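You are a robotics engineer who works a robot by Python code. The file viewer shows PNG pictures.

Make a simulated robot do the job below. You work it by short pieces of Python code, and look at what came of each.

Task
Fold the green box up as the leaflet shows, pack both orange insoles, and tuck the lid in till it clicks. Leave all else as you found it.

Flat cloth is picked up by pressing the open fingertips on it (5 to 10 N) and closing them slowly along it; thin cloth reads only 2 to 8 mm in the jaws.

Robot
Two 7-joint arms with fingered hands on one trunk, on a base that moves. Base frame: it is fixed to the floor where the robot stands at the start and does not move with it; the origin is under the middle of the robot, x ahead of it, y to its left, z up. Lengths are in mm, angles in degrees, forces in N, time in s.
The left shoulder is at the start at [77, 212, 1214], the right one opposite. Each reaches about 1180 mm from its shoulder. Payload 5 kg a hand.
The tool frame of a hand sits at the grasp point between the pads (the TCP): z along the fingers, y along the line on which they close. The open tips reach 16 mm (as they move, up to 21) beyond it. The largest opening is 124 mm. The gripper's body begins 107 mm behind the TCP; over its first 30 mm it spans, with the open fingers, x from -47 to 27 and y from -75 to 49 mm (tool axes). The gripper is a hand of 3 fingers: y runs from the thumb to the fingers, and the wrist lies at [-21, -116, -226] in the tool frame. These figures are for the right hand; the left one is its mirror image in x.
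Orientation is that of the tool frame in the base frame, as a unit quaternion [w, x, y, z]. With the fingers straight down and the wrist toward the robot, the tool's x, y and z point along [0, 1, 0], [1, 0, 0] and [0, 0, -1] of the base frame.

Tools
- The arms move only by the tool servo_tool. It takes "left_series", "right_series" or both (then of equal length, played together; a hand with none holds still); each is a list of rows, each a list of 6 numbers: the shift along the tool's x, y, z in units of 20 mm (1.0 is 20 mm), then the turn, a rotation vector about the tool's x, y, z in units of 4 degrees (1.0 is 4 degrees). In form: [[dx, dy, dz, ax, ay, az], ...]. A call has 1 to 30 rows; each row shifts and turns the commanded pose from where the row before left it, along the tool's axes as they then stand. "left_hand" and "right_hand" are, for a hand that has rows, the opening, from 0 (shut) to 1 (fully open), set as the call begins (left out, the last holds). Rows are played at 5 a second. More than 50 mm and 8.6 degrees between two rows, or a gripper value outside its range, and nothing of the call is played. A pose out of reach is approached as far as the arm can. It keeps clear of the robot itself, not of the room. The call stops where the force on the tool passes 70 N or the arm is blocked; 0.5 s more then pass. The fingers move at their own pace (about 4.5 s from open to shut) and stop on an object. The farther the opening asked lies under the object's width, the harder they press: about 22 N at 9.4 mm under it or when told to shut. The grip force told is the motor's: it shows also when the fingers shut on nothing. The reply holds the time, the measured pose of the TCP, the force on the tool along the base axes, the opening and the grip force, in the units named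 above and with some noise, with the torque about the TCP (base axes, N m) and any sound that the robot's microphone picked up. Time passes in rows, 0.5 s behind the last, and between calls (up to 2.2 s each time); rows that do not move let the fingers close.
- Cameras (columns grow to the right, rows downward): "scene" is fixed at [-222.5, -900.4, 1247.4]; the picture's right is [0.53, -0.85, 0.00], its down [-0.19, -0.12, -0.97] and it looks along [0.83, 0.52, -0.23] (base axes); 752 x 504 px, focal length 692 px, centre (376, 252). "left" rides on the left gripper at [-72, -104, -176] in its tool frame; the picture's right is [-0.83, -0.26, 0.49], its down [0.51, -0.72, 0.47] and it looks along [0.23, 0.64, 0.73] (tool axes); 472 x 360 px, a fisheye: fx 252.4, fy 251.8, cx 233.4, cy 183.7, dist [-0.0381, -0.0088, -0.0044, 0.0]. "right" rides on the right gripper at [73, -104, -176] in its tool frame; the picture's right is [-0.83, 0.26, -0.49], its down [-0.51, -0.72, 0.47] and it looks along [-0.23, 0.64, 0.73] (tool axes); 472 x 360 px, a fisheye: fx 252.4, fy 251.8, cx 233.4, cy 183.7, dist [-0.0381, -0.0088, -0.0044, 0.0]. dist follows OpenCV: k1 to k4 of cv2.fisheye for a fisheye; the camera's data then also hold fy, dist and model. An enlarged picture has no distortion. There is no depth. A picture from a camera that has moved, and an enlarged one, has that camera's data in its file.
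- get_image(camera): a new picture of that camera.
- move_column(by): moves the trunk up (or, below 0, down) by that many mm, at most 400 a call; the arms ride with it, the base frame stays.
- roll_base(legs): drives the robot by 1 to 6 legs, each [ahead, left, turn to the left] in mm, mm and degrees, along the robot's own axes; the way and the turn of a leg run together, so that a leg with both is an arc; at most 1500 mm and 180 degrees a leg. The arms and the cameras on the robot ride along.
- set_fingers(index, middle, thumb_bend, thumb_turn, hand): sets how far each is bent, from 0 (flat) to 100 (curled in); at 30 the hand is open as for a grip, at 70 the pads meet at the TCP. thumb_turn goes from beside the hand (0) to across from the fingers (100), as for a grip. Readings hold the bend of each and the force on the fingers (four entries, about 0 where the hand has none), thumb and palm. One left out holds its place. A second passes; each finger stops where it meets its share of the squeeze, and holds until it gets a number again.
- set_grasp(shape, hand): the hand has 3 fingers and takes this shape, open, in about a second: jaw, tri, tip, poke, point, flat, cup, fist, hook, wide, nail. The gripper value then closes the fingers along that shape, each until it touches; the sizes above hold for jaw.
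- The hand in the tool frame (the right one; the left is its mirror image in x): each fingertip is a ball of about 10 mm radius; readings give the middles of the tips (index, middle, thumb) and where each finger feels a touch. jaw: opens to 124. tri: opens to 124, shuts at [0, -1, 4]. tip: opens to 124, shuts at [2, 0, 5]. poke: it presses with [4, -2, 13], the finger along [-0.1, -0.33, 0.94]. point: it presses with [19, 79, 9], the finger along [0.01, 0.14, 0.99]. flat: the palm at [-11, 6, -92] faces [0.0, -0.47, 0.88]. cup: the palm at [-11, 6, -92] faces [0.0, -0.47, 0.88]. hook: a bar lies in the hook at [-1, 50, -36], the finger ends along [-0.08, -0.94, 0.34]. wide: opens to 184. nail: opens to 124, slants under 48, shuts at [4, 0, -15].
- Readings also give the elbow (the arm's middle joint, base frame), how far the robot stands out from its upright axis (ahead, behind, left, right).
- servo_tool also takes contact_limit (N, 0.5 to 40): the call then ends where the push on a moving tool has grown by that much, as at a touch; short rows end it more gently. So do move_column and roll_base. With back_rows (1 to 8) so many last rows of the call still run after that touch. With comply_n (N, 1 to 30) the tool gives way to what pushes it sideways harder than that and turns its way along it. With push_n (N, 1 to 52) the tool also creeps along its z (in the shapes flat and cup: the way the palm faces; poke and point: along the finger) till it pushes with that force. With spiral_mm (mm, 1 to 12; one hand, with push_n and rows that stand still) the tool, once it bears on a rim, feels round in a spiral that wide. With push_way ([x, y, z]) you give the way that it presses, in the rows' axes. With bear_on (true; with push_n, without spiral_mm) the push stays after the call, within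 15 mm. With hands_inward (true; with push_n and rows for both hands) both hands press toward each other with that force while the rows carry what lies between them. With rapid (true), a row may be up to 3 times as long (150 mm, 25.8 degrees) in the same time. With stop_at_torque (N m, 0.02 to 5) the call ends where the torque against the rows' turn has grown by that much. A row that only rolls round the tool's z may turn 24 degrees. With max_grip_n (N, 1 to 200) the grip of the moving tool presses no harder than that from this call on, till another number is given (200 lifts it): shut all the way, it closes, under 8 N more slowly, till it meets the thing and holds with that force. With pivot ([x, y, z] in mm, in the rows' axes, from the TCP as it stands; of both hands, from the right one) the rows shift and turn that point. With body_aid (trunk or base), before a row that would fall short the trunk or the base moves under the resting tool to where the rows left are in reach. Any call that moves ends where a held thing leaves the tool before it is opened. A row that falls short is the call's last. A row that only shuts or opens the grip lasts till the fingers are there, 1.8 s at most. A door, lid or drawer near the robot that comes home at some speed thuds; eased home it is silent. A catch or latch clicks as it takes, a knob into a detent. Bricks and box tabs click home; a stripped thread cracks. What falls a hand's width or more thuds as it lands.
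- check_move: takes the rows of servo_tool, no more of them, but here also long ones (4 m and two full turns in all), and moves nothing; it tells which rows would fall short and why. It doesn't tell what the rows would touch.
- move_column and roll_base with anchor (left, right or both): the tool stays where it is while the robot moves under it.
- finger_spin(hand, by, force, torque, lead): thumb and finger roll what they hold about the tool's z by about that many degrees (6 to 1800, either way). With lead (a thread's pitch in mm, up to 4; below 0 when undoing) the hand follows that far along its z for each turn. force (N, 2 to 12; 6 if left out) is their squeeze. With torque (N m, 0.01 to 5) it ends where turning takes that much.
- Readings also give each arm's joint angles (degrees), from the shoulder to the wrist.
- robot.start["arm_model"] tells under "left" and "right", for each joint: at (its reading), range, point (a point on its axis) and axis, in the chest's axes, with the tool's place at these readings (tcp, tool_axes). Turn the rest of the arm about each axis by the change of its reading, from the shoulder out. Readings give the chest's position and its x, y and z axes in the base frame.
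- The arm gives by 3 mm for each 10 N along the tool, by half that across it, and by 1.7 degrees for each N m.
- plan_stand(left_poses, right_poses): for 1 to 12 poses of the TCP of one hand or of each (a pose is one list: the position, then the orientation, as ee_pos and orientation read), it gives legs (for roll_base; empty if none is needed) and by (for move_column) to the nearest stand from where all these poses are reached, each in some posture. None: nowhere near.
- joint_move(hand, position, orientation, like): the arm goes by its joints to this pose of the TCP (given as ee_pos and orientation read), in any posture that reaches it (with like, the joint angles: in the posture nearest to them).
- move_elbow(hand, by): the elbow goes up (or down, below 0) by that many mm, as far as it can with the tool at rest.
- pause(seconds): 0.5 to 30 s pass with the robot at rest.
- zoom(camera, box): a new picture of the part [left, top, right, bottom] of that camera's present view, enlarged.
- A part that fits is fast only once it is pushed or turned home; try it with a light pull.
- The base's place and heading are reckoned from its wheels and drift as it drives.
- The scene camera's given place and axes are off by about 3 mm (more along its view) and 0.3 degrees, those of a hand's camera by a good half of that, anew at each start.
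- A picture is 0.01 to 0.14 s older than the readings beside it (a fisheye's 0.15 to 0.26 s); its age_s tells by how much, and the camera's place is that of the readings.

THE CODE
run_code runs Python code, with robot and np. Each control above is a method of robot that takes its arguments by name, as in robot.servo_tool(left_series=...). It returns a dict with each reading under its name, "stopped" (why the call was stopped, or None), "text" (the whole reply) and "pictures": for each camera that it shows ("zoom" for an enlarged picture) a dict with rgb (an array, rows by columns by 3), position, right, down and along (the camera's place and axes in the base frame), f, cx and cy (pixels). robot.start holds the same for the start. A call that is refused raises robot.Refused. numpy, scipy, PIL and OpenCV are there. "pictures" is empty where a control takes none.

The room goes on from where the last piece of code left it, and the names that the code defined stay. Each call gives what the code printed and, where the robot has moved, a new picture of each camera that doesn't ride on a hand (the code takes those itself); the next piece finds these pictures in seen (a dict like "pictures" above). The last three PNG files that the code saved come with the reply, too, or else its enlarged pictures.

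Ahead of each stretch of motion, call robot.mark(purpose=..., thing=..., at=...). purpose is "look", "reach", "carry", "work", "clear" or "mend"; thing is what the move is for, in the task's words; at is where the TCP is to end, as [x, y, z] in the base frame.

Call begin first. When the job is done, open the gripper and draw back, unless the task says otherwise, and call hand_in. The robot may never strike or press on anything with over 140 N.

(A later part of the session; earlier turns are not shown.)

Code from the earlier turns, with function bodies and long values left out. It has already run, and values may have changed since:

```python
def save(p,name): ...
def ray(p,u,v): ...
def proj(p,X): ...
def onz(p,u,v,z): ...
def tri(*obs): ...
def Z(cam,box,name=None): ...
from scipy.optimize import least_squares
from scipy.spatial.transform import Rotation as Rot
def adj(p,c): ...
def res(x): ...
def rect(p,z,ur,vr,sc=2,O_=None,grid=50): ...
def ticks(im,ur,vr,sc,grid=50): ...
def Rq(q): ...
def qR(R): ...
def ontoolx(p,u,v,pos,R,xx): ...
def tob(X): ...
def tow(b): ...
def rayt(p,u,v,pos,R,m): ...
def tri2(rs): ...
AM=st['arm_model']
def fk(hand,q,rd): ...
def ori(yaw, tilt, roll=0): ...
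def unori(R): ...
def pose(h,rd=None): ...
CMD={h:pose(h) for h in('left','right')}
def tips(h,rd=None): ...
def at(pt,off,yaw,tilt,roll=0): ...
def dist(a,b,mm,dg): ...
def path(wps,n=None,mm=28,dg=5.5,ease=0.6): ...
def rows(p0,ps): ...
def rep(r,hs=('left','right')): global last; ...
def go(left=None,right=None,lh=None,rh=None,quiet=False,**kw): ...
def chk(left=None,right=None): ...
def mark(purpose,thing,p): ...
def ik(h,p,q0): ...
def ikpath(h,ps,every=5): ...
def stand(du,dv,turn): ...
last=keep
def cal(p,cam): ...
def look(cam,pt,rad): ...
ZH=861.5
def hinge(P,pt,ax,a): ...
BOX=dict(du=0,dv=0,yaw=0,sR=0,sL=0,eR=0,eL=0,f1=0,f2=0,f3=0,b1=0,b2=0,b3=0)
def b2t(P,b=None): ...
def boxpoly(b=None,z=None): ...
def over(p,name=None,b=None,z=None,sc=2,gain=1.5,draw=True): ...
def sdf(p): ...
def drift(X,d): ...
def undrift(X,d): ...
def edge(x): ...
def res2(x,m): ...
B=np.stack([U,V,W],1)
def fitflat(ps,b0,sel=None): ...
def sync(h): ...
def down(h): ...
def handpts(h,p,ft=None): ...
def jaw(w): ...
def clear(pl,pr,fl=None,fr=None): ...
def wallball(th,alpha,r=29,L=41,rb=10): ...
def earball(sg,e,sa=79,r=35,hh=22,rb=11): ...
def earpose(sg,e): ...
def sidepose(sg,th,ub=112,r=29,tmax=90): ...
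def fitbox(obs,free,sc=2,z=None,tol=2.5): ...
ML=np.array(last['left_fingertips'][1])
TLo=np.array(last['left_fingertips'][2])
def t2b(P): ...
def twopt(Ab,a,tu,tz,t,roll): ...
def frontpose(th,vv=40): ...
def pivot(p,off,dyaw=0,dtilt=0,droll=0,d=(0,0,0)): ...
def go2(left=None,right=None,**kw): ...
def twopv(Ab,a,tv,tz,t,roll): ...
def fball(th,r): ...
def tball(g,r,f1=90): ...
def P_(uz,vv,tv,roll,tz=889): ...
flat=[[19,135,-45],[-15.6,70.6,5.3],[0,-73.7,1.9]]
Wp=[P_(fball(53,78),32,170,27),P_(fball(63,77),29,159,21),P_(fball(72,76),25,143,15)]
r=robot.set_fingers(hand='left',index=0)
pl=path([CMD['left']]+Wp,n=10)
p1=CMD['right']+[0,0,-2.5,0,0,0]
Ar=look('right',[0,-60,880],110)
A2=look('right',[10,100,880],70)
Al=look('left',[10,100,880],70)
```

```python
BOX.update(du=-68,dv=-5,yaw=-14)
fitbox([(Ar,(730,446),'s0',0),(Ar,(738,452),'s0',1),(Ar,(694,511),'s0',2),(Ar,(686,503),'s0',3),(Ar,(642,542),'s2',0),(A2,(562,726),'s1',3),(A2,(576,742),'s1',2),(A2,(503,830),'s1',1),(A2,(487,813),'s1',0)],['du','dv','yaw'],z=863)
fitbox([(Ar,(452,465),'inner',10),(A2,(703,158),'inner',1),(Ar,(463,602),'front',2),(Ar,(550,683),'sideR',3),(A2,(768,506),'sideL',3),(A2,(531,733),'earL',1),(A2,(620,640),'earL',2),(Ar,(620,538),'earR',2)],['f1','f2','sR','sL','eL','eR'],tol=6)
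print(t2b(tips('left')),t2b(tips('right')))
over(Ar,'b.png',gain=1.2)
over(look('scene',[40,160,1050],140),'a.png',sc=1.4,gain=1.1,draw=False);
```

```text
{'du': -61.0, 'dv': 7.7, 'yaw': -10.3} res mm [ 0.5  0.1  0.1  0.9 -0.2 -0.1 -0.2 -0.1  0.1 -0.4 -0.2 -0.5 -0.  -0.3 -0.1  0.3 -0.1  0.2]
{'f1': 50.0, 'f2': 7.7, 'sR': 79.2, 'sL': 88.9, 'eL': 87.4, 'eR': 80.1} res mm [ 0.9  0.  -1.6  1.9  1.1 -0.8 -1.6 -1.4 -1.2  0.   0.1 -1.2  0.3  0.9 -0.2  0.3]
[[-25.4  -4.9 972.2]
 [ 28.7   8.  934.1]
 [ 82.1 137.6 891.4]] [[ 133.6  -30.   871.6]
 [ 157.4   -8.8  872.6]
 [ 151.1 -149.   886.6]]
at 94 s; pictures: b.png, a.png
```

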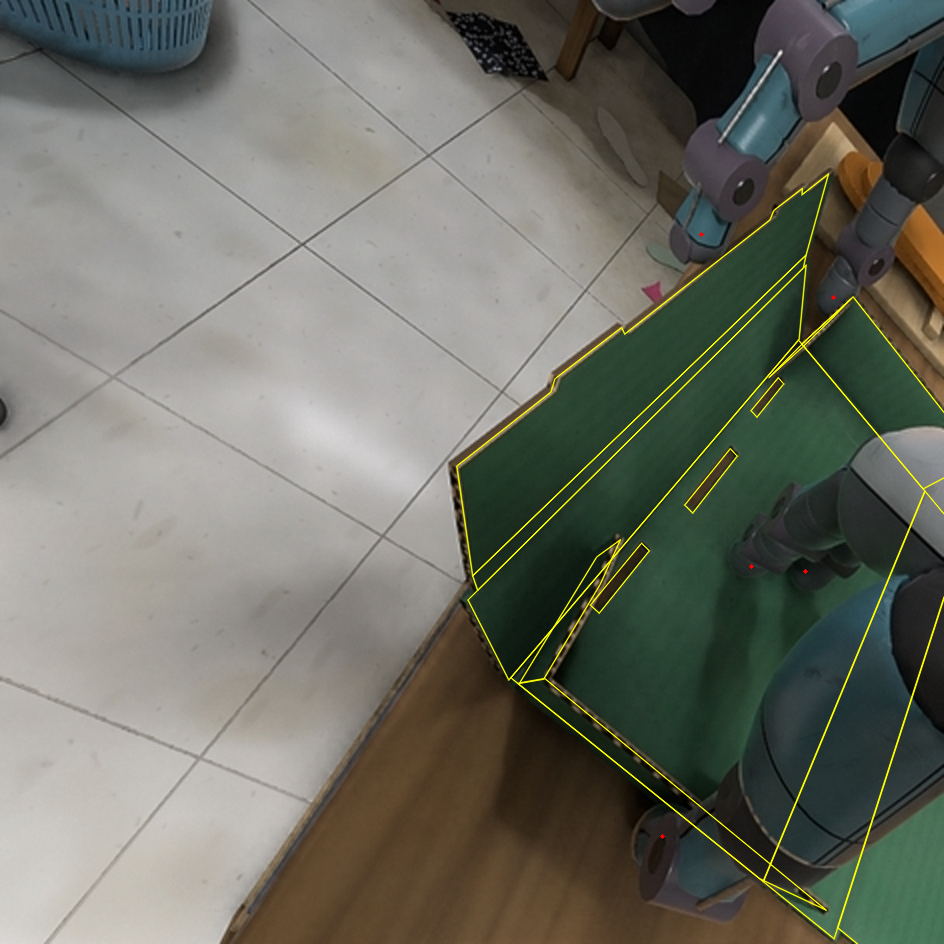

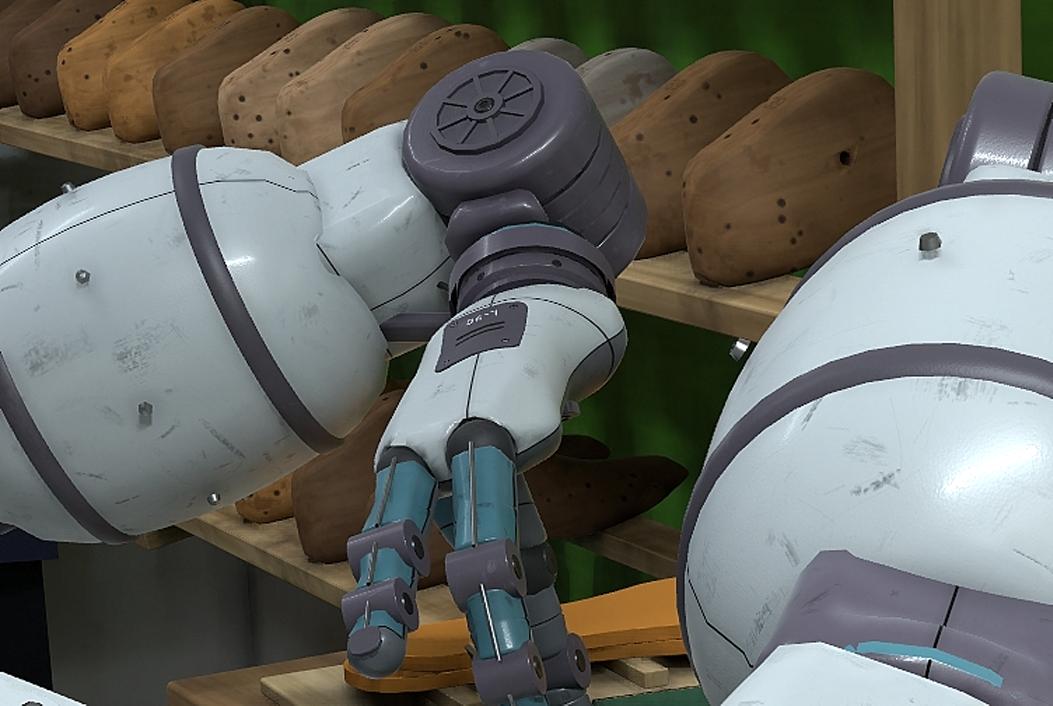

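```python
TLo=np.array([-1,-74,1.9]);ML=np.array([16,71,5.5])
def F_(th,r,vv,dyaw,tilt,roll):
    u,z=fball(th,r);return at(b2t([u,vv,z]),ML,dyaw+BOX['yaw'],tilt,roll)
w1=F_(42,84,14,-107,11,22);w2=F_(35,72,30,-96,5,33)
print(w1,w2,t2b(w1[:3]+ori(*w1[3:])@TLo),t2b(w2[:3]+ori(*w2[3:])@TLo))
mark('mend','front wall of the green box',w2)
go2(left=path([CMD['left'],w1,w2],n=8))
Ar=look('right',[20,-30,880],120);over(Ar,'b.png',gain=1.2);
```

```text
[ -18.5  113.8  896.9 -117.3   11.    22. ] [ -28.5  133.   883.9 -106.3    5.    33. ] [ 51.1 152.7 881.7] [ 23.2 174.9 876.3]
t 96.0 stopped: stopped in row 4 (left hand): the held thing left the tool; the commanded pose is now the measured one
   left_touch : [None, [24.0, 70.5, 6.0], None]
   right_touch : [[11.2, 77.1, 10.2], None, None]
   left joints allow a turn about the tool's z of : [120.0, -170.0]
   stopped in row 4 (left hand) : the held thing left the tool; the commanded pose is now the measured one
t 97.5 stopped: None
   right_touch : [[6.3, 76.6, 9.8], [-9.7, 102.8, 9.2], None]
   left joints allow a turn about the tool's z of : [200.0, -210.0]
t 97.5 stopped: None
   right_touch : [[6.3, 76.6, 9.8], [-9.7, 102.8, 9.2], None]
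   left joints allow a turn about the tool's z of : [200.0, -210.0]
  left pose [ -28.8  131.6  881.9 -106.     5.1   33. ] cmd [ -28.5  133.   883.9 -106.3    5.    33. ] F [ 0.2 -0.  -0.5] w 180.9 ff [0.1, 0.0, 0.0, 0.1, 0.1, 0.0]
     tips [[-94.4, 29.8, 907.2], [-36.5, 57.0, 892.2], [-3.3, 201.1, 876.2]] tool [[-15.6, 119.0, -29.9], [16.6, 73.7, 5.0], [1.4, -74.3, 1.1]] q [55.4, 41.9, -23.9, 115.2, 82.8, -72.4, -78.1]
  right pose [ 72.5 -96.  883.5  88.2  -7.5  -8.4] cmd [ 70.1 -96.4 879.7  89.1  -9.3  -8. ] F [-0.8 -1.5  1.7] w 100.1 ff [0.9, 0.5, 0.0, 0.0, 0.1, 0.1]
     tips [[72.3, -21.9, 871.5], [93.4, -3.2, 873.9], [63.2, -135.4, 883.9]] tool [[4.3, 74.9, 1.8], [-16.4, 94.2, -0.1], [7.8, -39.6, 3.6]] q [85.7, 34.6, -52.0, 93.4, 77.3, -80.1, -44.5]
at 98 s; pictures: scene, b.png
```

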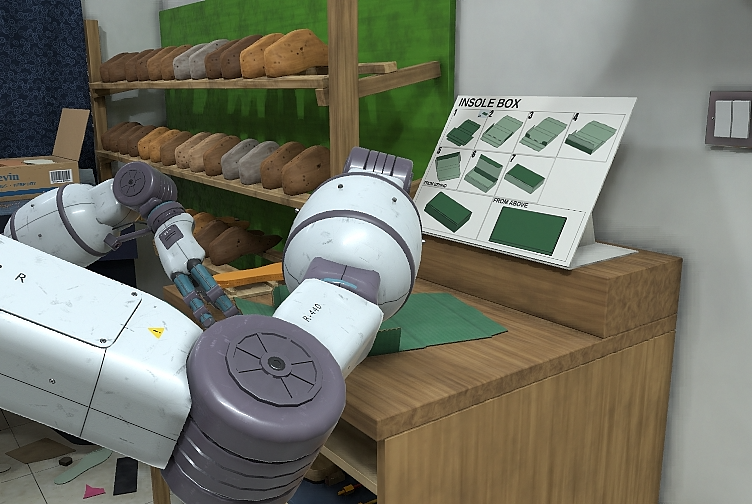

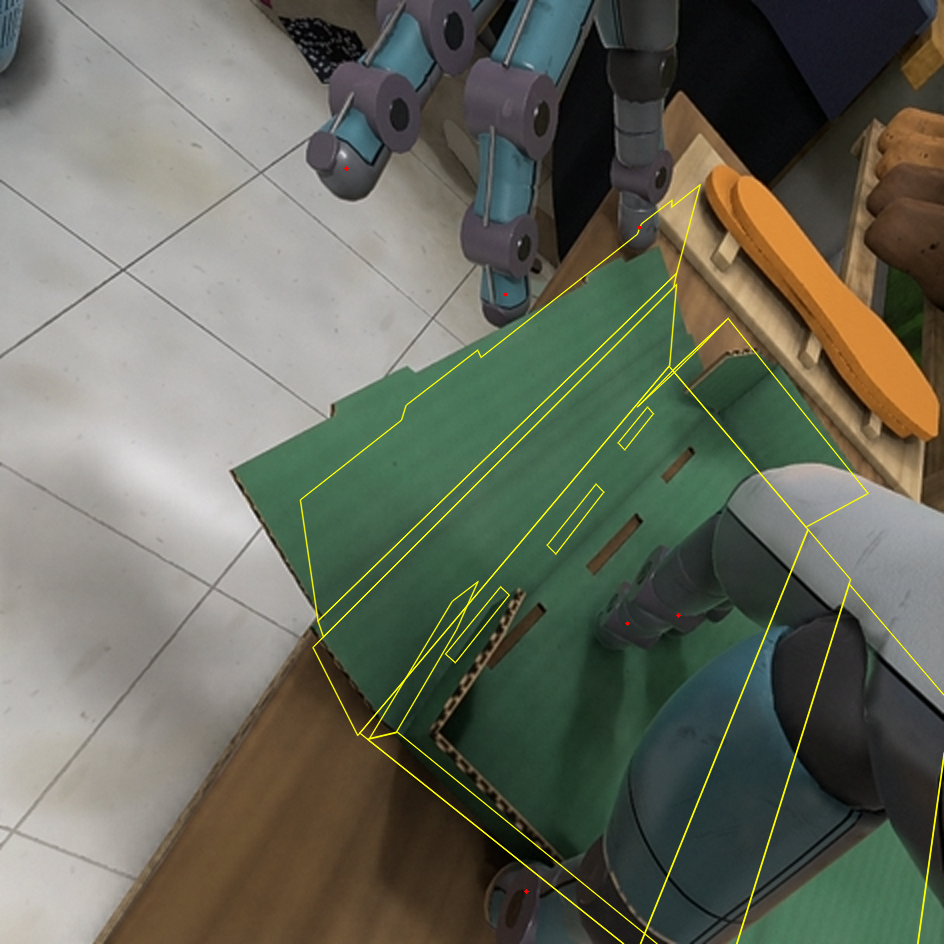

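```python
sync('right')
BOX.update(du=-40,dv=10,yaw=-15)
fitbox([(Ar,(636,513),'s0',0),(Ar,(644,521),'s0',1),(Ar,(595,576),'s0',2),(Ar,(586,567),'s0',3),(Ar,(540,602),'s2',0),(Ar,(689,446),'s1',3),(Ar,(668,484),'s1',1)],['du','dv','yaw'],z=863)
fitbox([(Ar,(231,471),'inner',10),(Ar,(657,247),'inner',1),(Ar,(436,737),'sideR',3),(Ar,(778,366),'sideL',3),(Ar,(686,392),'earL',1),(Ar,(522,592),'earR',2)],['f1','sR','sL','eL','eR'],tol=6)
print(t2b(tips('left')),t2b(tips('right')));print(boxpoly()['tuck'][:,:2])
over(Ar,'b.png',gain=1.2)
As=look('scene',[330,-50,870],110);over(As,'a.png',sc=1.4,gain=1.3);
```

```text
{'du': -40.4, 'dv': 3.4, 'yaw': -16.3} res mm [ 0.5  0.1 -0.   0.2 -0.5  0.1  0.1  0.1 -0.5  0.3  1.2 -0.7 -0.6 -0.4]
{'f1': 15.9, 'sR': 78.3, 'sL': 69.5, 'eL': 66.9, 'eR': 80.3} res mm [ 0.5  0.8  0.2  0.5 -1.4 -1.6 -0.1 -2.1 -0.1  0.1 -0.7  0.9]
[[-53.2 -31.8 907.2]
 [ -5.3  10.5 892.2]
 [-13.8 158.2 876.2]] [[ 121.2  -34.8  871.5]
 [ 136.3  -10.9  873.9]
 [ 144.3 -146.3  883.9]]
[[ 352.6   59.7]
 [ 388.4   37.8]
 [ 363.5  -47.7]
 [ 365.8  -50.4]
 [ 354.6  -88.8]
 [ 351.2  -89.9]
 [ 326.2 -175.3]
 [ 284.3 -174.6]]
at 98 s; pictures: b.png, a.png
```

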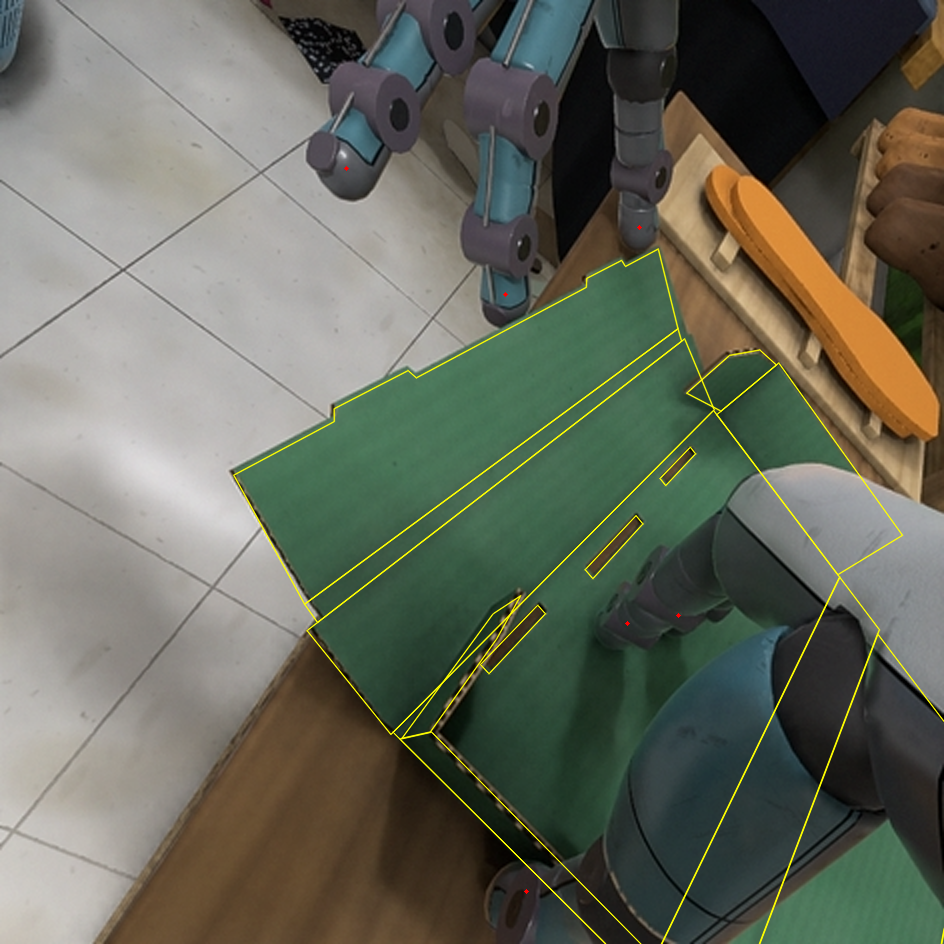

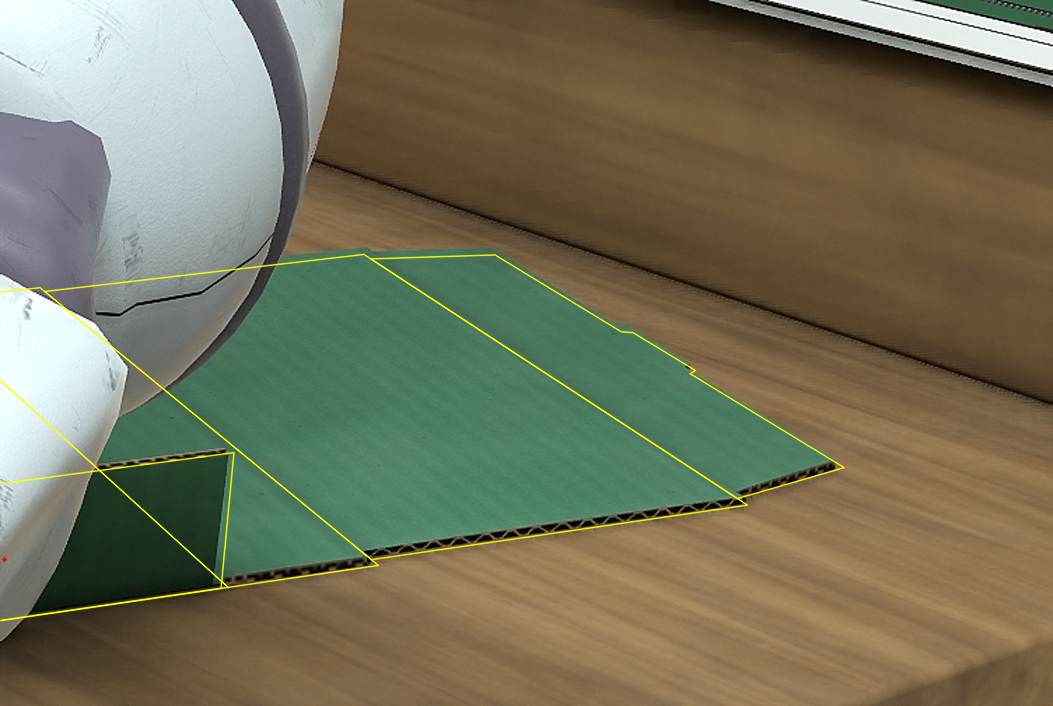

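```python
_go=go
def go(left=None,right=None,quiet=False,**kw):
    r=_go(left=left,right=right,quiet=quiet,**kw)
    if r['stopped'] and 'measured one' in r['stopped']:
        for h in CMD: CMD[h]=pose(h,r)
    return r
IR=np.array([8.9,75,2.5])
Rh=at(b2t([154,-33,872]),IR,90+BOX['yaw'],-3.5,1)
mark('mend','green box',Rh)
go2(right=path([CMD['right'],CMD['right']+[0,-4,8,0,0,0]],n=2))
r=robot.set_fingers(hand='right',middle=4);rep(r,('right',));print(last['right_bend'])
Ar=look('right',[50,-30,880],120);over(Ar,'b.png',gain=1.2);print(t2b(tips('right')))
```

```text
t 98.5 stopped: stopped in row 2 (right hand): the held thing left the tool; the commanded pose is now the measured one
   right joints allow a turn about the tool's z of : [160.0, -140.0]
   stopped in row 2 (right hand) : the held thing left the tool; the commanded pose is now the measured one
t 99.0 stopped: None
   right joints allow a turn about the tool's z of : [120.0, -140.0]
t 99.0 stopped: None
   right joints allow a turn about the tool's z of : [120.0, -140.0]
  left pose [ -28.9  131.4  882.2 -106.     5.1   33. ] cmd [ -28.9  131.5  882.2 -106.     5.1   33. ] F [-0.1  0.6  0.2] w 180.9 ff [0.1, 0.1, 0.0, 0.0, 0.1, 0.1]
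     tips [[-94.4, 29.7, 907.5], [-36.6, 56.8, 892.5], [-3.4, 201.0, 876.5]] tool [[-15.6, 119.0, -29.9], [16.6, 73.7, 5.0], [1.4, -74.3, 1.1]] q [55.4, 41.9, -23.9, 115.2, 82.8, -72.4, -78.0]
  right pose [ 71.7 -98.3 890.9  88.2  -7.8  -8.5] cmd [  72.5 -100.   891.5   88.2   -7.5   -8.4] F [-0.  -0.4  0.5] w 97.3 ff [0.0, 0.0, 0.0, 0.1, 0.2, 0.1]
     tips [[67.5, -23.9, 877.0], [91.6, -4.2, 880.7], [61.5, -135.8, 890.5]] tool [[8.6, 75.3, 2.6], [-15.2, 95.5, -0.4], [9.0, -37.6, 4.2]] q [86.2, 34.8, -51.8, 93.8, 77.5, -80.8, -44.2]
t 100.3 stopped: None
   left_mean force : [0.03, 0.12, 0.18]
   right_mean force : [-0.1, -0.22, 0.18]
  right pose [ 71.8 -98.4 890.7  88.2  -7.8  -8.4] cmd [  72.5 -100.   891.5   88.2   -7.5   -8.4] F [0.4 1.2 0. ] w 97.1 ff [0.0, 0.0, 0.0, 0.1, 0.1, 0.0]
     tips [[67.5, -24.0, 876.8], [92.0, 24.2, 890.8], [60.9, -136.2, 890.6]] tool [[8.6, 75.3, 2.6], [-16.1, 122.3, -14.5], [9.6, -38.0, 3.9]] q [86.2, 34.8, -51.8, 93.8, 77.5, -80.8, -44.2]
[28.0, 5.0, 44.0, 95.0]
[[ 117.2  -38.1  876.8]
 [ 127.3   15.   890.8]
 [ 142.3 -147.7  890.6]]
at 100 s; pictures: scene, b.png
```

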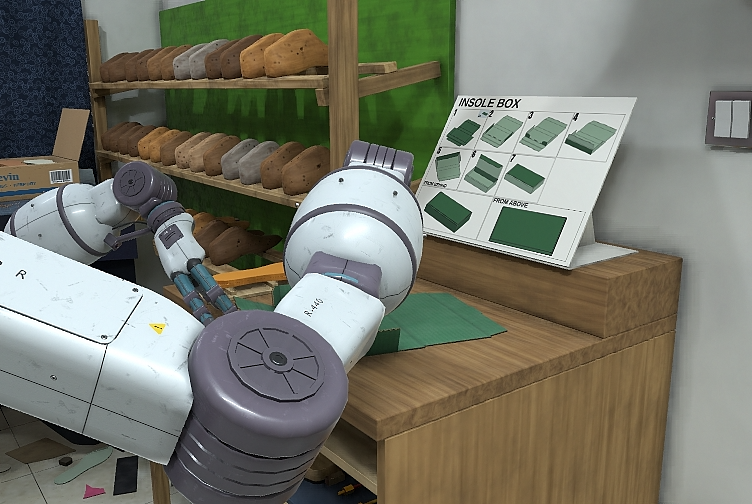

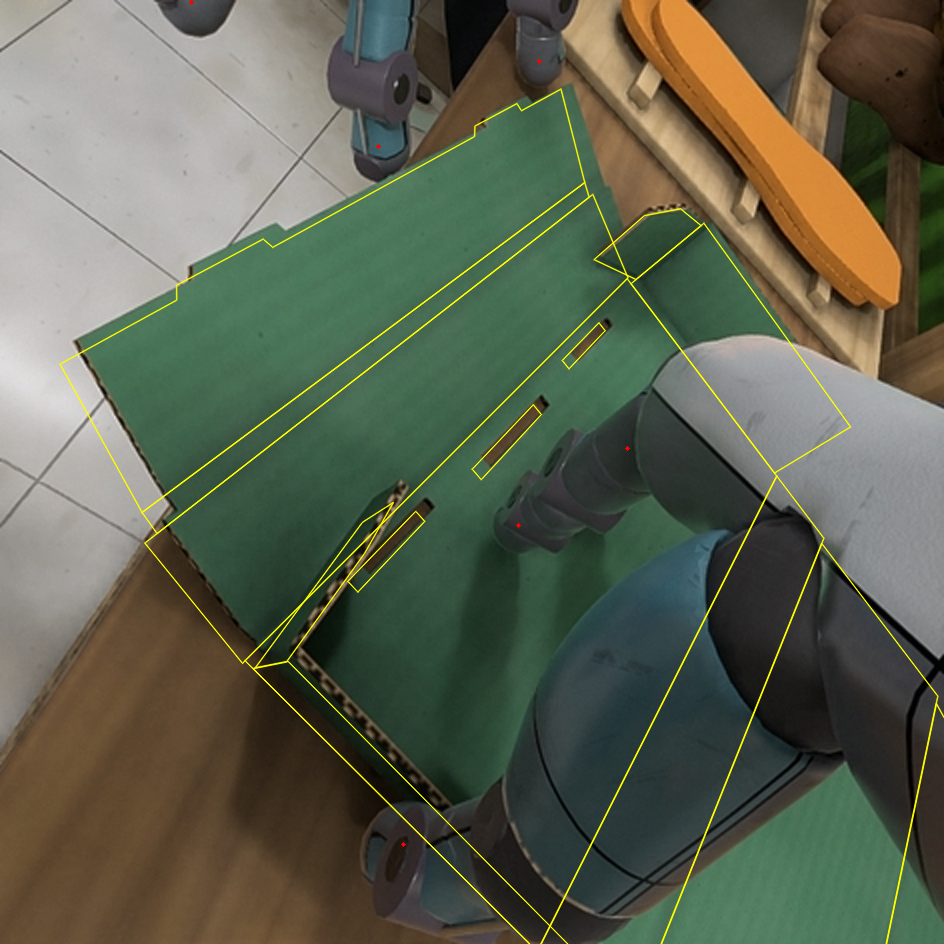

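```python
fitbox([(Ar,(542,395),'s0',0),(Ar,(550,404),'s0',1),(Ar,(490,470),'s0',2),(Ar,(481,461),'s0',3),(Ar,(427,498),'s2',0),(Ar,(607,318),'s1',3),(Ar,(576,364),'s1',1)],['du','dv','yaw'],z=863)
IR=np.array(last['right_fingertips'][0])
Rh=at(b2t([153,-44,871.5]),IR,90+BOX['yaw'],-4,1)
go2(right=path([CMD['right'],Rh+[-2,0,8,0,0,0],Rh+[0,0,-4,0,0,0]],n=8))
r=robot.set_fingers(hand='right',thumb_bend=63);rep(r,('right',));print(last['right_bend'])
Ar=look('right',[50,-30,880],120);over(Ar,'b.png',gain=1.2);print(t2b(tips('right')))
```

```text
{'du': -38.7, 'dv': 7.9, 'yaw': -16.8} res mm [-0.   0.7 -0.1  1.   0.1 -0.2  0.1 -0.8 -0.5  0.4 -0.  -0.3  0.5 -0.8]
t 102.4 stopped: None
   right_touch : [[8.6, 76.0, 9.7], None, None]
   right joints allow a turn about the tool's z of : [190.0, -140.0]
t 102.4 stopped: None
   right_touch : [[8.6, 76.0, 9.7], None, None]
   right joints allow a turn about the tool's z of : [190.0, -140.0]
  left pose [ -29.6  130.8  883.5 -106.     5.1   33. ] cmd [ -28.9  131.5  882.2 -106.     5.1   33. ] F [-0.4  0.6  0.4] w 180.9 ff [0.1, 0.0, 0.1, 0.1, 0.1, 0.0]
     tips [[-95.2, 29.1, 908.8], [-37.3, 56.2, 893.8], [-4.1, 200.4, 877.8]] tool [[-15.6, 119.0, -29.9], [16.6, 73.7, 5.0], [1.4, -74.3, 1.1]] q [55.4, 41.9, -23.9, 115.2, 82.8, -72.4, -78.0]
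  right pose [  86.8 -108.7  878.2   73.5   -3.7    1. ] cmd [  88.1 -109.3  875.2   73.2   -4.     1. ] F [-0.2 -1.4  2.9] w 98.7 ff [2.9, 0.0, 0.1, 0.0, 0.0, 0.0]
     tips [[99.9, -33.3, 871.4], [137.9, 6.9, 886.8], [66.8, -142.8, 876.5]] tool [[8.7, 76.3, 2.0], [-16.0, 124.5, -17.0], [9.5, -38.2, 4.4]] q [84.4, 33.9, -49.0, 88.0, 79.2, -79.2, -33.4]
t 103.7 stopped: None
   left_mean force : [0.19, -0.17, 0.03]
   right_mean force : [0.07, 0.15, 2.68]
   right_touch : [[8.7, 75.7, 10.3], None, None]
  right pose [  87.7 -106.7  877.    73.4   -3.6    1. ] cmd [  88.1 -109.3  875.2   73.2   -4.     1. ] F [1.4 1.1 3.3] w 89.7 ff [3.2, 0.0, 0.1, 0.0, 0.2, 0.0]
     tips [[100.4, -32.8, 870.2], [139.0, 8.8, 885.9], [74.7, -133.6, 874.0]] tool [[8.8, 74.7, 2.3], [-16.0, 124.5, -17.0], [4.7, -29.3, 4.9]] q [84.4, 33.9, -48.9, 88.1, 79.2, -79.1, -33.4]
[28.0, 4.0, 40.0, 98.0]
[[ 151.4  -42.1  870.2]
 [ 176.2    8.9  885.9]
 [ 155.9 -146.1  874. ]]
at 104 s; pictures: scene, b.png
```

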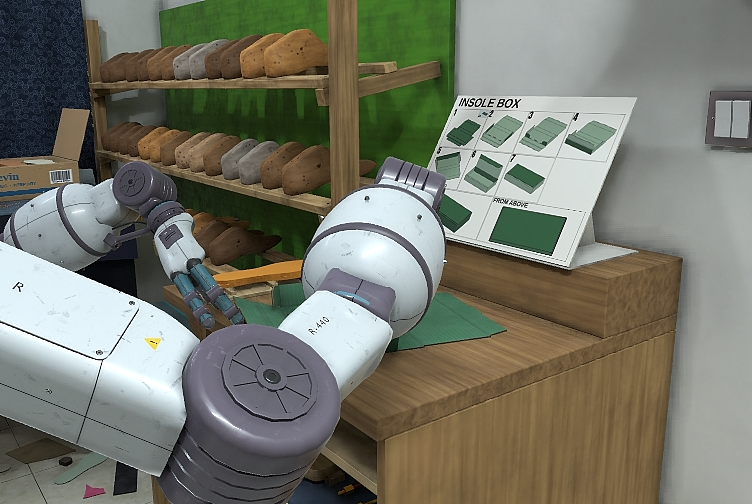

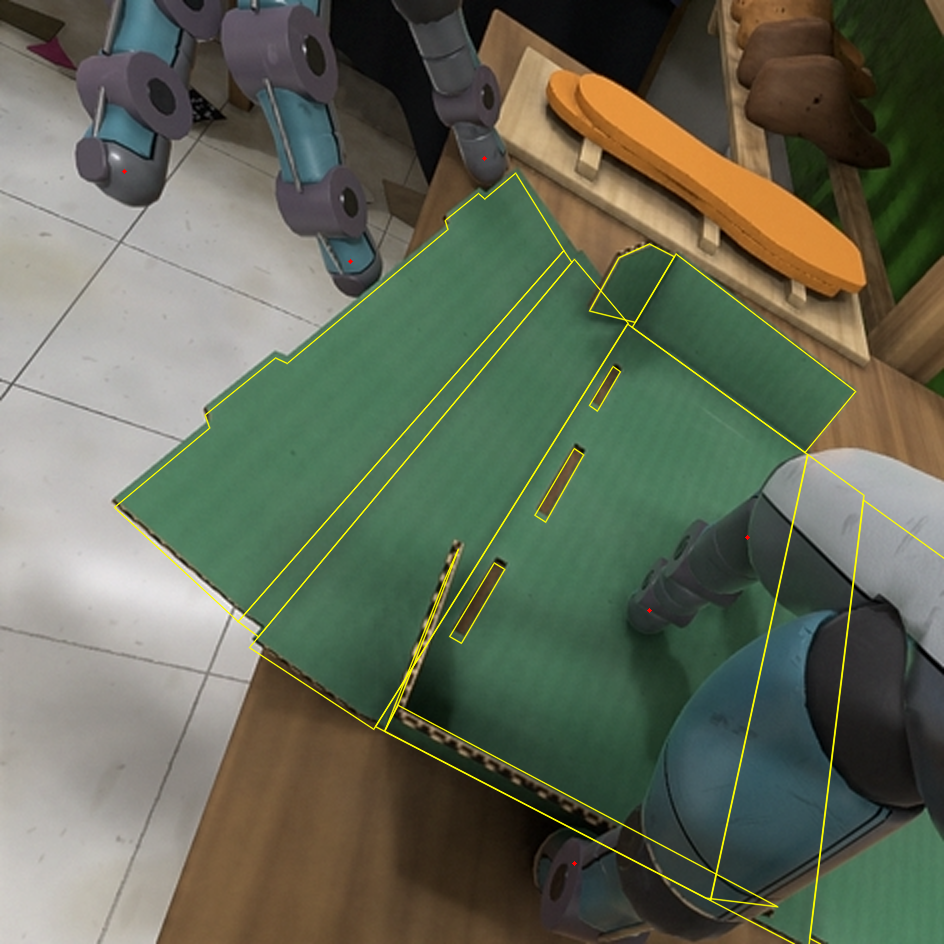

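```python
I0=tips('right')[0];IR=np.array(last['right_fingertips'][0]);zc=(CMD['right'][:3]+ori(*CMD['right'][3:])@IR)[2]-3
C0=boxpoly()['tuck'][1];sh=np.array([416-C0[0],28,0]);print(C0,sh)
def Rq_(P,yaw): return at([P[0],P[1],zc],IR,yaw,-7,2)
w0=Rq_(I0,73.3);w=[w0,Rq_(I0+sh,73.3)]
for a in(5.5,11,16.8):
    w.append(Rq_(hinge(I0+sh,C0+sh,[0,0,1],a)+[2.5-2.5*a/16.8,-4*a/16.8,0],73.3+a))
print(np.array(w))
mark('carry','green box',w[-1])
go2(right=list(path([CMD['right'],w0],n=2))+list(path(w[:2],n=5))+list(path(w[1:],n=12)))
BOX.update(du=7,dv=tips('right')[0][1]+42,yaw=0)
Ar=look('right',[90,-60,880],120);over(Ar,'b.png',gain=1.2);As=look('scene',[330,-50,870],110);over(As,'a.png',sc=1.4,gain=1.3);
```

```text
[390.4  39.4 861.5] [25.6 28.   0. ]
[[  88.  -106.2  875.9   73.3   -7.     2. ]
 [ 113.6  -78.2  875.9   73.3   -7.     2. ]
 [ 130.6 -107.8  875.9   78.8   -7.     2. ]
 [ 147.8 -135.9  875.9   84.3   -7.     2. ]
 [ 168.6 -163.4  875.9   90.1   -7.     2. ]]
t 108.0 stopped: None
   right_touch : [[5.0, 76.6, 9.1], None, None]
   right joints allow a turn about the tool's z of : [230.0, -60.0]
t 108.0 stopped: None
   right_touch : [[5.0, 76.6, 9.1], None, None]
   right joints allow a turn about the tool's z of : [230.0, -60.0]
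  left pose [ -29.5  130.6  883.6 -106.1    5.3   32.9] cmd [ -28.9  131.5  882.2 -106.     5.1   33. ] F [-0.5 -0.1  0.7] w 180.9 ff [0.0, 0.0, 0.1, 0.1, 0.0, 0.1]
     tips [[-95.4, 29.2, 909.4], [-37.5, 56.1, 894.2], [-3.8, 200.1, 877.6]] tool [[-15.6, 119.0, -29.9], [16.6, 73.7, 5.0], [1.4, -74.3, 1.1]] q [55.3, 41.9, -23.9, 115.2, 82.8, -72.4, -78.1]
  right pose [ 166.3 -162.4  881.2   90.5   -6.1    1.8] cmd [ 168.6 -163.4  875.9   90.1   -7.     2. ] F [-2.6 -1.5  5.3] w 93.0 ff [4.3, 0.0, 0.0, 0.0, 0.0, 0.0]
     tips [[159.9, -86.9, 871.7], [181.3, -36.6, 884.3], [166.9, -194.7, 882.4]] tool [[5.4, 76.1, 1.5], [-16.0, 124.5, -17.0], [-0.3, -32.3, 2.3]] q [93.6, 26.7, -50.9, 62.4, 85.8, -89.7, -63.2]
at 108 s; pictures: scene, b.png, a.png
```

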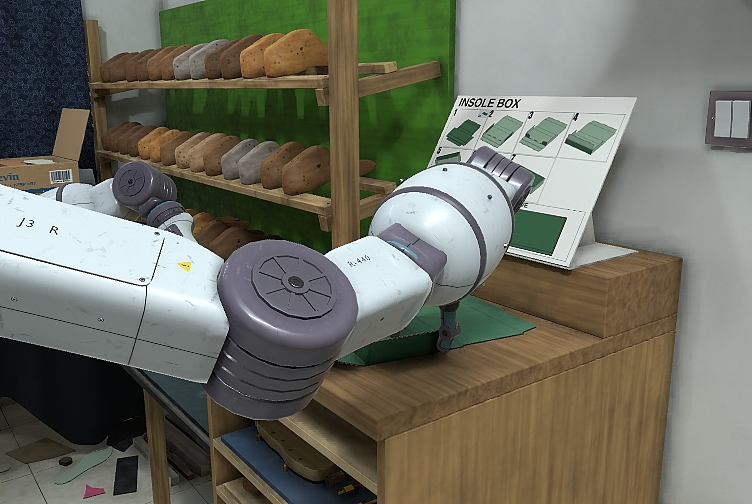

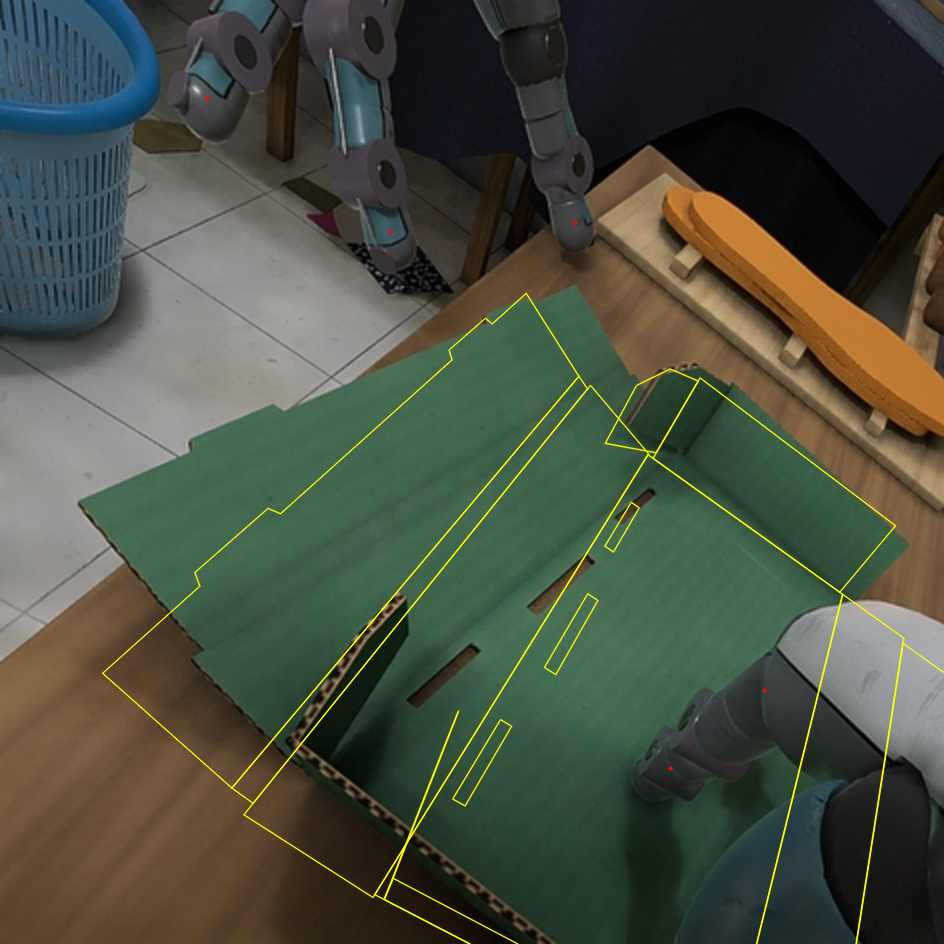

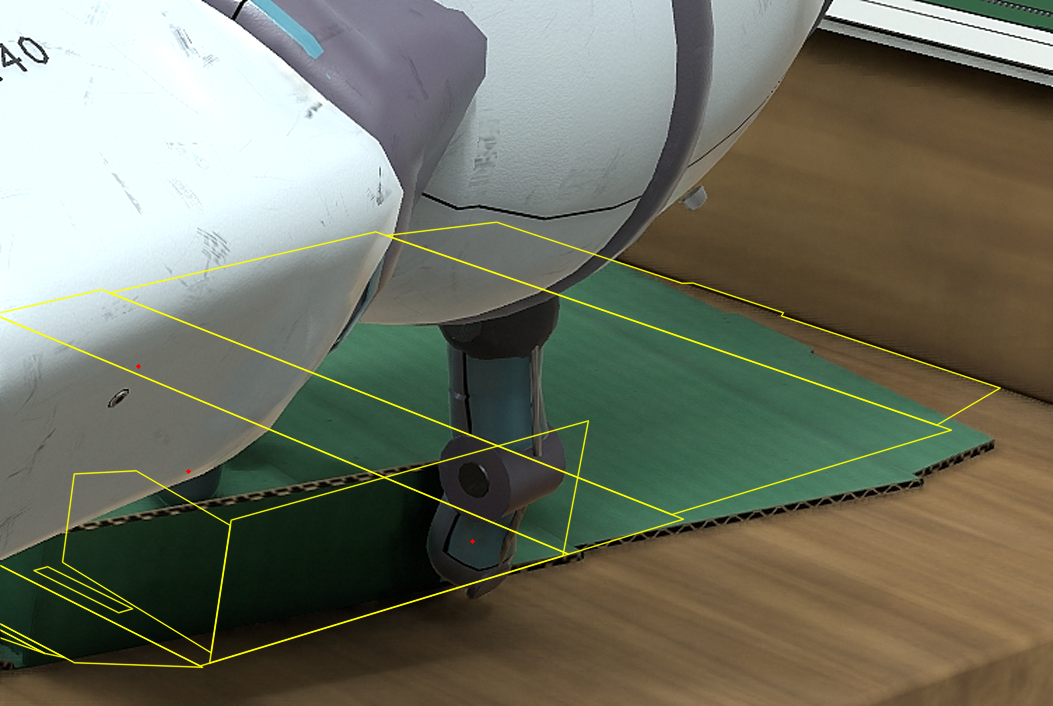

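```python
BOX.update(du=-10,dv=-40,yaw=-13)
fitbox([(Ar,(588,555),'s0',0),(Ar,(596,563),'s0',1),(Ar,(535,616),'s0',2),(Ar,(526,607),'s0',3),(Ar,(473,643),'s2',0),(Ar,(406,700),'s2',3),(Ar,(651,487),'s1',3)],['du','dv','yaw'],z=863)
fitbox([(Ar,(79,503),'inner',10),(Ar,(575,285),'inner',1),(Ar,(293,744),'sideR',3),(Ar,(733,383),'sideL',3),(Ar,(628,428),'earL',1),(Ar,(403,596),'earR',2)],['f1','sR','sL','eL','eR'],tol=6)
print(t2b(tips('left')),t2b(tips('right')));print(boxpoly()['tuck'][:3,:2])
def camgap(h,q):
    X,R,pts=fk(h,q,last);c=X+R@np.array([76 if h=='right' else -76,-113,-186]);a=pts[4]-pts[5];a/=np.linalg.norm(a)
    return min(np.linalg.norm(c-pts[5]-a*s)-rr-18 for s,rr in((70,40),(140,62),(185,72),(230,62)))
print('overlap pose',camgap('left',[75.3,30.2,-32.7,87.0,104.5,-100.4,-87.3]),'now',camgap('left',last['left_joint angles']),camgap('right',last['right_joint angles']))
ML=np.array(last['left_fingertips'][1]);TLo=np.array(last['left_fingertips'][2])
q=last['left_joint angles']
for uz,vv,tv,tz,ro in((fball(50,72),32,176,885,33),(fball(82,72),32,167,889,28),(fball(85,72),8,143,889,28),(tball(45,28),7,143,889,26),(tball(0,27),6,145,889,25),(tball(-45,27),5,147,889,25)):
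    p=P_(uz,vv,tv,ro,tz);q,e=ik('left',p,q);print(p,t2b(p[:3]+ori(*p[3:])@TLo),q.round(0),round(camgap('left',q)),clear(p,pose('right')))
```

```text
{'du': -6.3, 'dv': -35.9, 'yaw': -10.8} res mm [-0.1 -0.4  0.3 -0.5  0.8  0.2  0.4  0.4 -0.9  0.2 -0.8  0.6  0.7 -0.8]
{'f1': 15.3, 'sR': 73.3, 'sL': 71.3, 'eL': 67.0, 'eR': 80.0} res mm [-0.4  0.4  0.8  0.4 -1.6 -1.8  0.4 -1.1 -0.1  0.  -0.7  1.1]
[[-97.1  19.1 909.4]
 [-45.3  56.4 894.2]
 [-39.2 204.1 877.6]] [[ 175.5  -47.   871.7]
 [ 187.     6.4  884.3]
 [ 202.6 -151.6  882.4]]
[[380.3  43. ]
 [418.   24.6]
 [401.3 -62.8]]
overlap pose -36.29956096894011 now 2.7662740946793463 -19.61622445402454
[  52.5   89.5  895.1 -112.7    9.2   33. ] [ 59.9 176.  885. ] [ 67.  33. -28.  98.  89. -79. -89.] -6 (140, 7, 7)
[  94.2   78.2  908.6 -117.6   17.1   28. ] [111.8 167.  889. ] [ 75.  26. -28.  81.  98. -90. -97.] -15 (109, 7, 6)
[  92.8   53.9  909.1 -117.    17.6   28. ] [114.5 143.  889. ] [ 75.  25. -29.  81.  97. -89. -95.] -15 (102, 7, 6)
[ 120.1   47.9  911.1 -114.2   19.    26. ] [139.2 143.  889. ] [ 78.  23. -30.  76.  96. -89. -95.] -15 (72, 7, 6)
[ 140.1   45.1  902.3 -120.1   11.    25. ] [162.4 145.  889. ] [ 82.  21. -34.  72.  92. -91. -97.] -15 (52, 7, 6)
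[ 140.9   45.5  890.1 -123.9    0.6   25. ] [162.9 147.  889. ] [ 82.  22. -38.  76.  85. -89. -96.] -15 (49, 7, 7)
at 108 s; pictures: none, as the robot has not moved
```

```python
def ike(h,p,q0,ez):
    rg=np.array(AM[h]['range']);q0=np.clip(np.array(q0,float),rg[:,0]+.01,rg[:,1]-.01);X=tow(p[:3]);R=B@ori(*p[3:])
    def f(q):
        a,b,pts=fk(h,q,last);return np.r_[a-X,300*Rot.from_matrix(R.T@b).as_rotvec(),0.05*(pts[3,2]-ez)]
    s=least_squares(f,q0,bounds=(rg[:,0],rg[:,1]));return s.x
print(last['left_elbow'],last['right_elbow'])
Rh=pivot(CMD['right'],last['right_fingertips'][0],-22)
for h,p in(('left',P_(fball(85,72),8,143,28)),('left',P_(tball(-45,27),5,147,25)),('right',Rh),('left',pose('left'))):
    q=last[h+'_joint angles']
    for ez in(950,1000,1060,1120,1180,1240):
        q=ike(h,p,q,ez);print(h,ez,q.round(0),round(camgap(h,q)),tob(fk(h,q,last)[2][3]).round(0))
```

```text
[340.1, 404.7, 905.0] [203.4, -529.5, 1046.6]
left 950 [ 77.  28. -35.  81. 101. -85. -96.] -8 [-271.  417.  950.]
left 1000 [ 84.  34. -49.  81. 112. -76. -99.] 8 [-263.  459. 1000.]
left 1060 [  93.   39.  -66.   81.  124.  -67. -103.] 20 [-253.  488. 1060.]
left 1120 [ 104.   41.  -83.   81.  136.  -61. -110.] 31 [-242.  501. 1120.]
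left 1180 [ 115.   41. -100.   81.  150.  -55. -118.] 41 [-231.  499. 1180.]
left 1240 [ 124.   39. -115.   81.  164.  -52. -127.] 50 [-221.  487. 1232.]
left 950 [ 80.  19. -31.  76.  79. -94. -96.] -19 [-239.  348.  950.]
left 1000 [ 87.  26. -47.  76.  92. -83. -96.] -6 [-230.  401. 1000.]
left 1060 [ 95.  32. -64.  76. 105. -73. -97.] 11 [-219.  436. 1060.]
left 1120 [ 105.   34.  -80.   76.  117.  -65. -100.] 22 [-210.  452. 1120.]
left 1180 [ 115.   35.  -97.   76.  130.  -57. -106.] 32 [-201.  453. 1180.]
left 1240 [ 124.   32. -114.   76.  146.  -51. -114.] 43 [-192.  439. 1240.]
right 950 [ 79.  22. -27.  77.  62. -95. -41.] 7 [-258. -377.  950.]
right 1000 [ 85.  30. -43.  77.  74. -85. -37.] 18 [-254. -432. 1000.]
right 1060 [ 94.  36. -60.  77.  86. -75. -35.] 27 [-248. -468. 1060.]
right 1120 [104.  39. -78.  77.  96. -66. -35.] 34 [-241. -486. 1120.]
right 1180 [114.  40. -95.  77. 108. -57. -37.] 39 [-233. -489. 1180.]
right 1240 [ 124.   38. -112.   77.  121.  -49.  -42.] 44 [-225. -478. 1240.]
left 950 [ 61.  49. -33. 115.  87. -64. -77.] 15 [-414.  560.  950.]
left 1000 [ 68.  55. -44. 115.  92. -56. -77.] 25 [-404.  588. 1000.]
left 1060 [ 80.  60. -60. 115.  97. -47. -78.] 36 [-391.  610. 1060.]
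left 1120 [ 95.  62. -79. 115. 104. -39. -80.] 46 [-377.  620. 1120.]
left 1180 [ 112.   62. -100.  115.  112.  -31.  -85.] 55 [-361.  620. 1180.]
left 1240 [ 128.   60. -120.  115.  125.  -23.  -94.] 64 [-344.  609. 1240.]
at 108 s; pictures: none, as the robot has not moved
```

```python
IR=np.array(last['right_fingertips'][0]);TR=np.array(last['right_fingertips'][2])
Rh=pivot(CMD['right'],IR,-40,0,0,(0,0,-4.5));print(Rh,t2b(Rh[:3]+ori(*Rh[3:])@TR))
def F2(th,r,vv,tu,tz,roll,d=(0,0)):
    u,z=fball(th,r);return twopt([u+d[0],vv,z+d[1]],ML,tu,tz,TLo,roll)
La=twopt([-18,33,876],ML,-22,881,TLo,38);Lb=twopt([2,33,874],ML,0,881,TLo,38)
print(La,Lb,fball(20,72),fball(25,72))
print([clear(P_(uz,vv,tv,ro),Rh) for uz,vv,tv,ro in((fball(85,72),8,143,28),(tball(0,27),6,145,25),(tball(-45,27),5,147,25))])
mark('reach','front wall of the green box',Lb)
r=robot.move_elbow(hand='left',by=190);rep(r,())
n=10
go2(left=path([CMD['left'],La+[-8,4,3,0,0,0],La],n=n),right=path([CMD['right'],Rh],n=n));print(last['left_elbow'],t2b(tips('left')),t2b(tips('right')))
BOX['sR']=88
Ar=look('right',[70,-60,880],130);over(Ar,'b.png',gain=1.2);
```

```text
[ 118.7 -149.6  871.4   50.1   -7.     2. ] [ 131.4 -144.7  873.1]
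[ -11.8  103.7  875.3 -108.3   -5.6   38. ] [   8.9   99.9  874.3 -109.6   -6.6   38. ] (np.float64(7.352929457150836), np.float64(873.0779903809154)) (np.float64(10.103127981964533), np.float64(880.0595058152319))
[(99, 7, 3), (61, 7, 3), (60, 7, 4)]
t 110.2 stopped: None
   right_touch : [[11.2, 77.4, 8.7], None, None]
t 113.5 stopped: None
   right_touch : [[7.0, 79.0, 8.0], None, None]
   left joints allow a turn about the tool's z of : [200.0, -230.0]
   right joints allow a turn about the tool's z of : [180.0, -150.0]
t 113.5 stopped: None
   right_touch : [[7.0, 79.0, 8.0], None, None]
   left joints allow a turn about the tool's z of : [200.0, -230.0]
   right joints allow a turn about the tool's z of : [180.0, -150.0]
  left pose [ -11.8  104.9  876.4 -108.6   -5.7   38. ] cmd [ -11.8  103.7  875.3 -108.3   -5.6   38. ] F [-0.5 -0.9  1.1] w 180.9 ff [0.0, 0.2, 0.1, 0.0, 0.0, 0.0]
     tips [[-72.7, -2.7, 881.0], [-15.5, 29.3, 877.0], [9.3, 175.9, 882.2]] tool [[-15.6, 119.0, -29.9], [16.6, 73.7, 5.0], [1.4, -74.3, 1.1]] q [91.0, 57.4, -74.6, 118.6, 76.8, -41.9, -61.5]
  right pose [ 117.2 -145.1  877.2   50.7   -5.1    2.2] cmd [ 118.7 -149.6  871.4   50.1   -7.     2. ] F [-0.5  1.4 10. ] w 97.0 ff [10.2, 0.1, 0.0, 0.1, 0.0, 0.0]
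     tips [[160.0, -79.7, 869.3], [209.2, -58.2, 882.4], [97.3, -171.3, 877.3]] tool [[8.0, 78.2, 1.2], [-16.0, 124.5, -17.0], [-1.1, -32.7, 2.8]] q [84.5, 36.3, -49.0, 88.1, 70.3, -75.2, -13.0]
[431.3, 453.3, 1087.6] [[-68.8  -8.  881. ]
 [-18.6  34.1 877. ]
 [-21.9 182.9 882.2]] [[ 174.2  -39.9  869.3]
 [ 218.5   -9.6  882.4]
 [ 129.8 -141.6  877.3]]
at 113 s; pictures: scene, b.png
```

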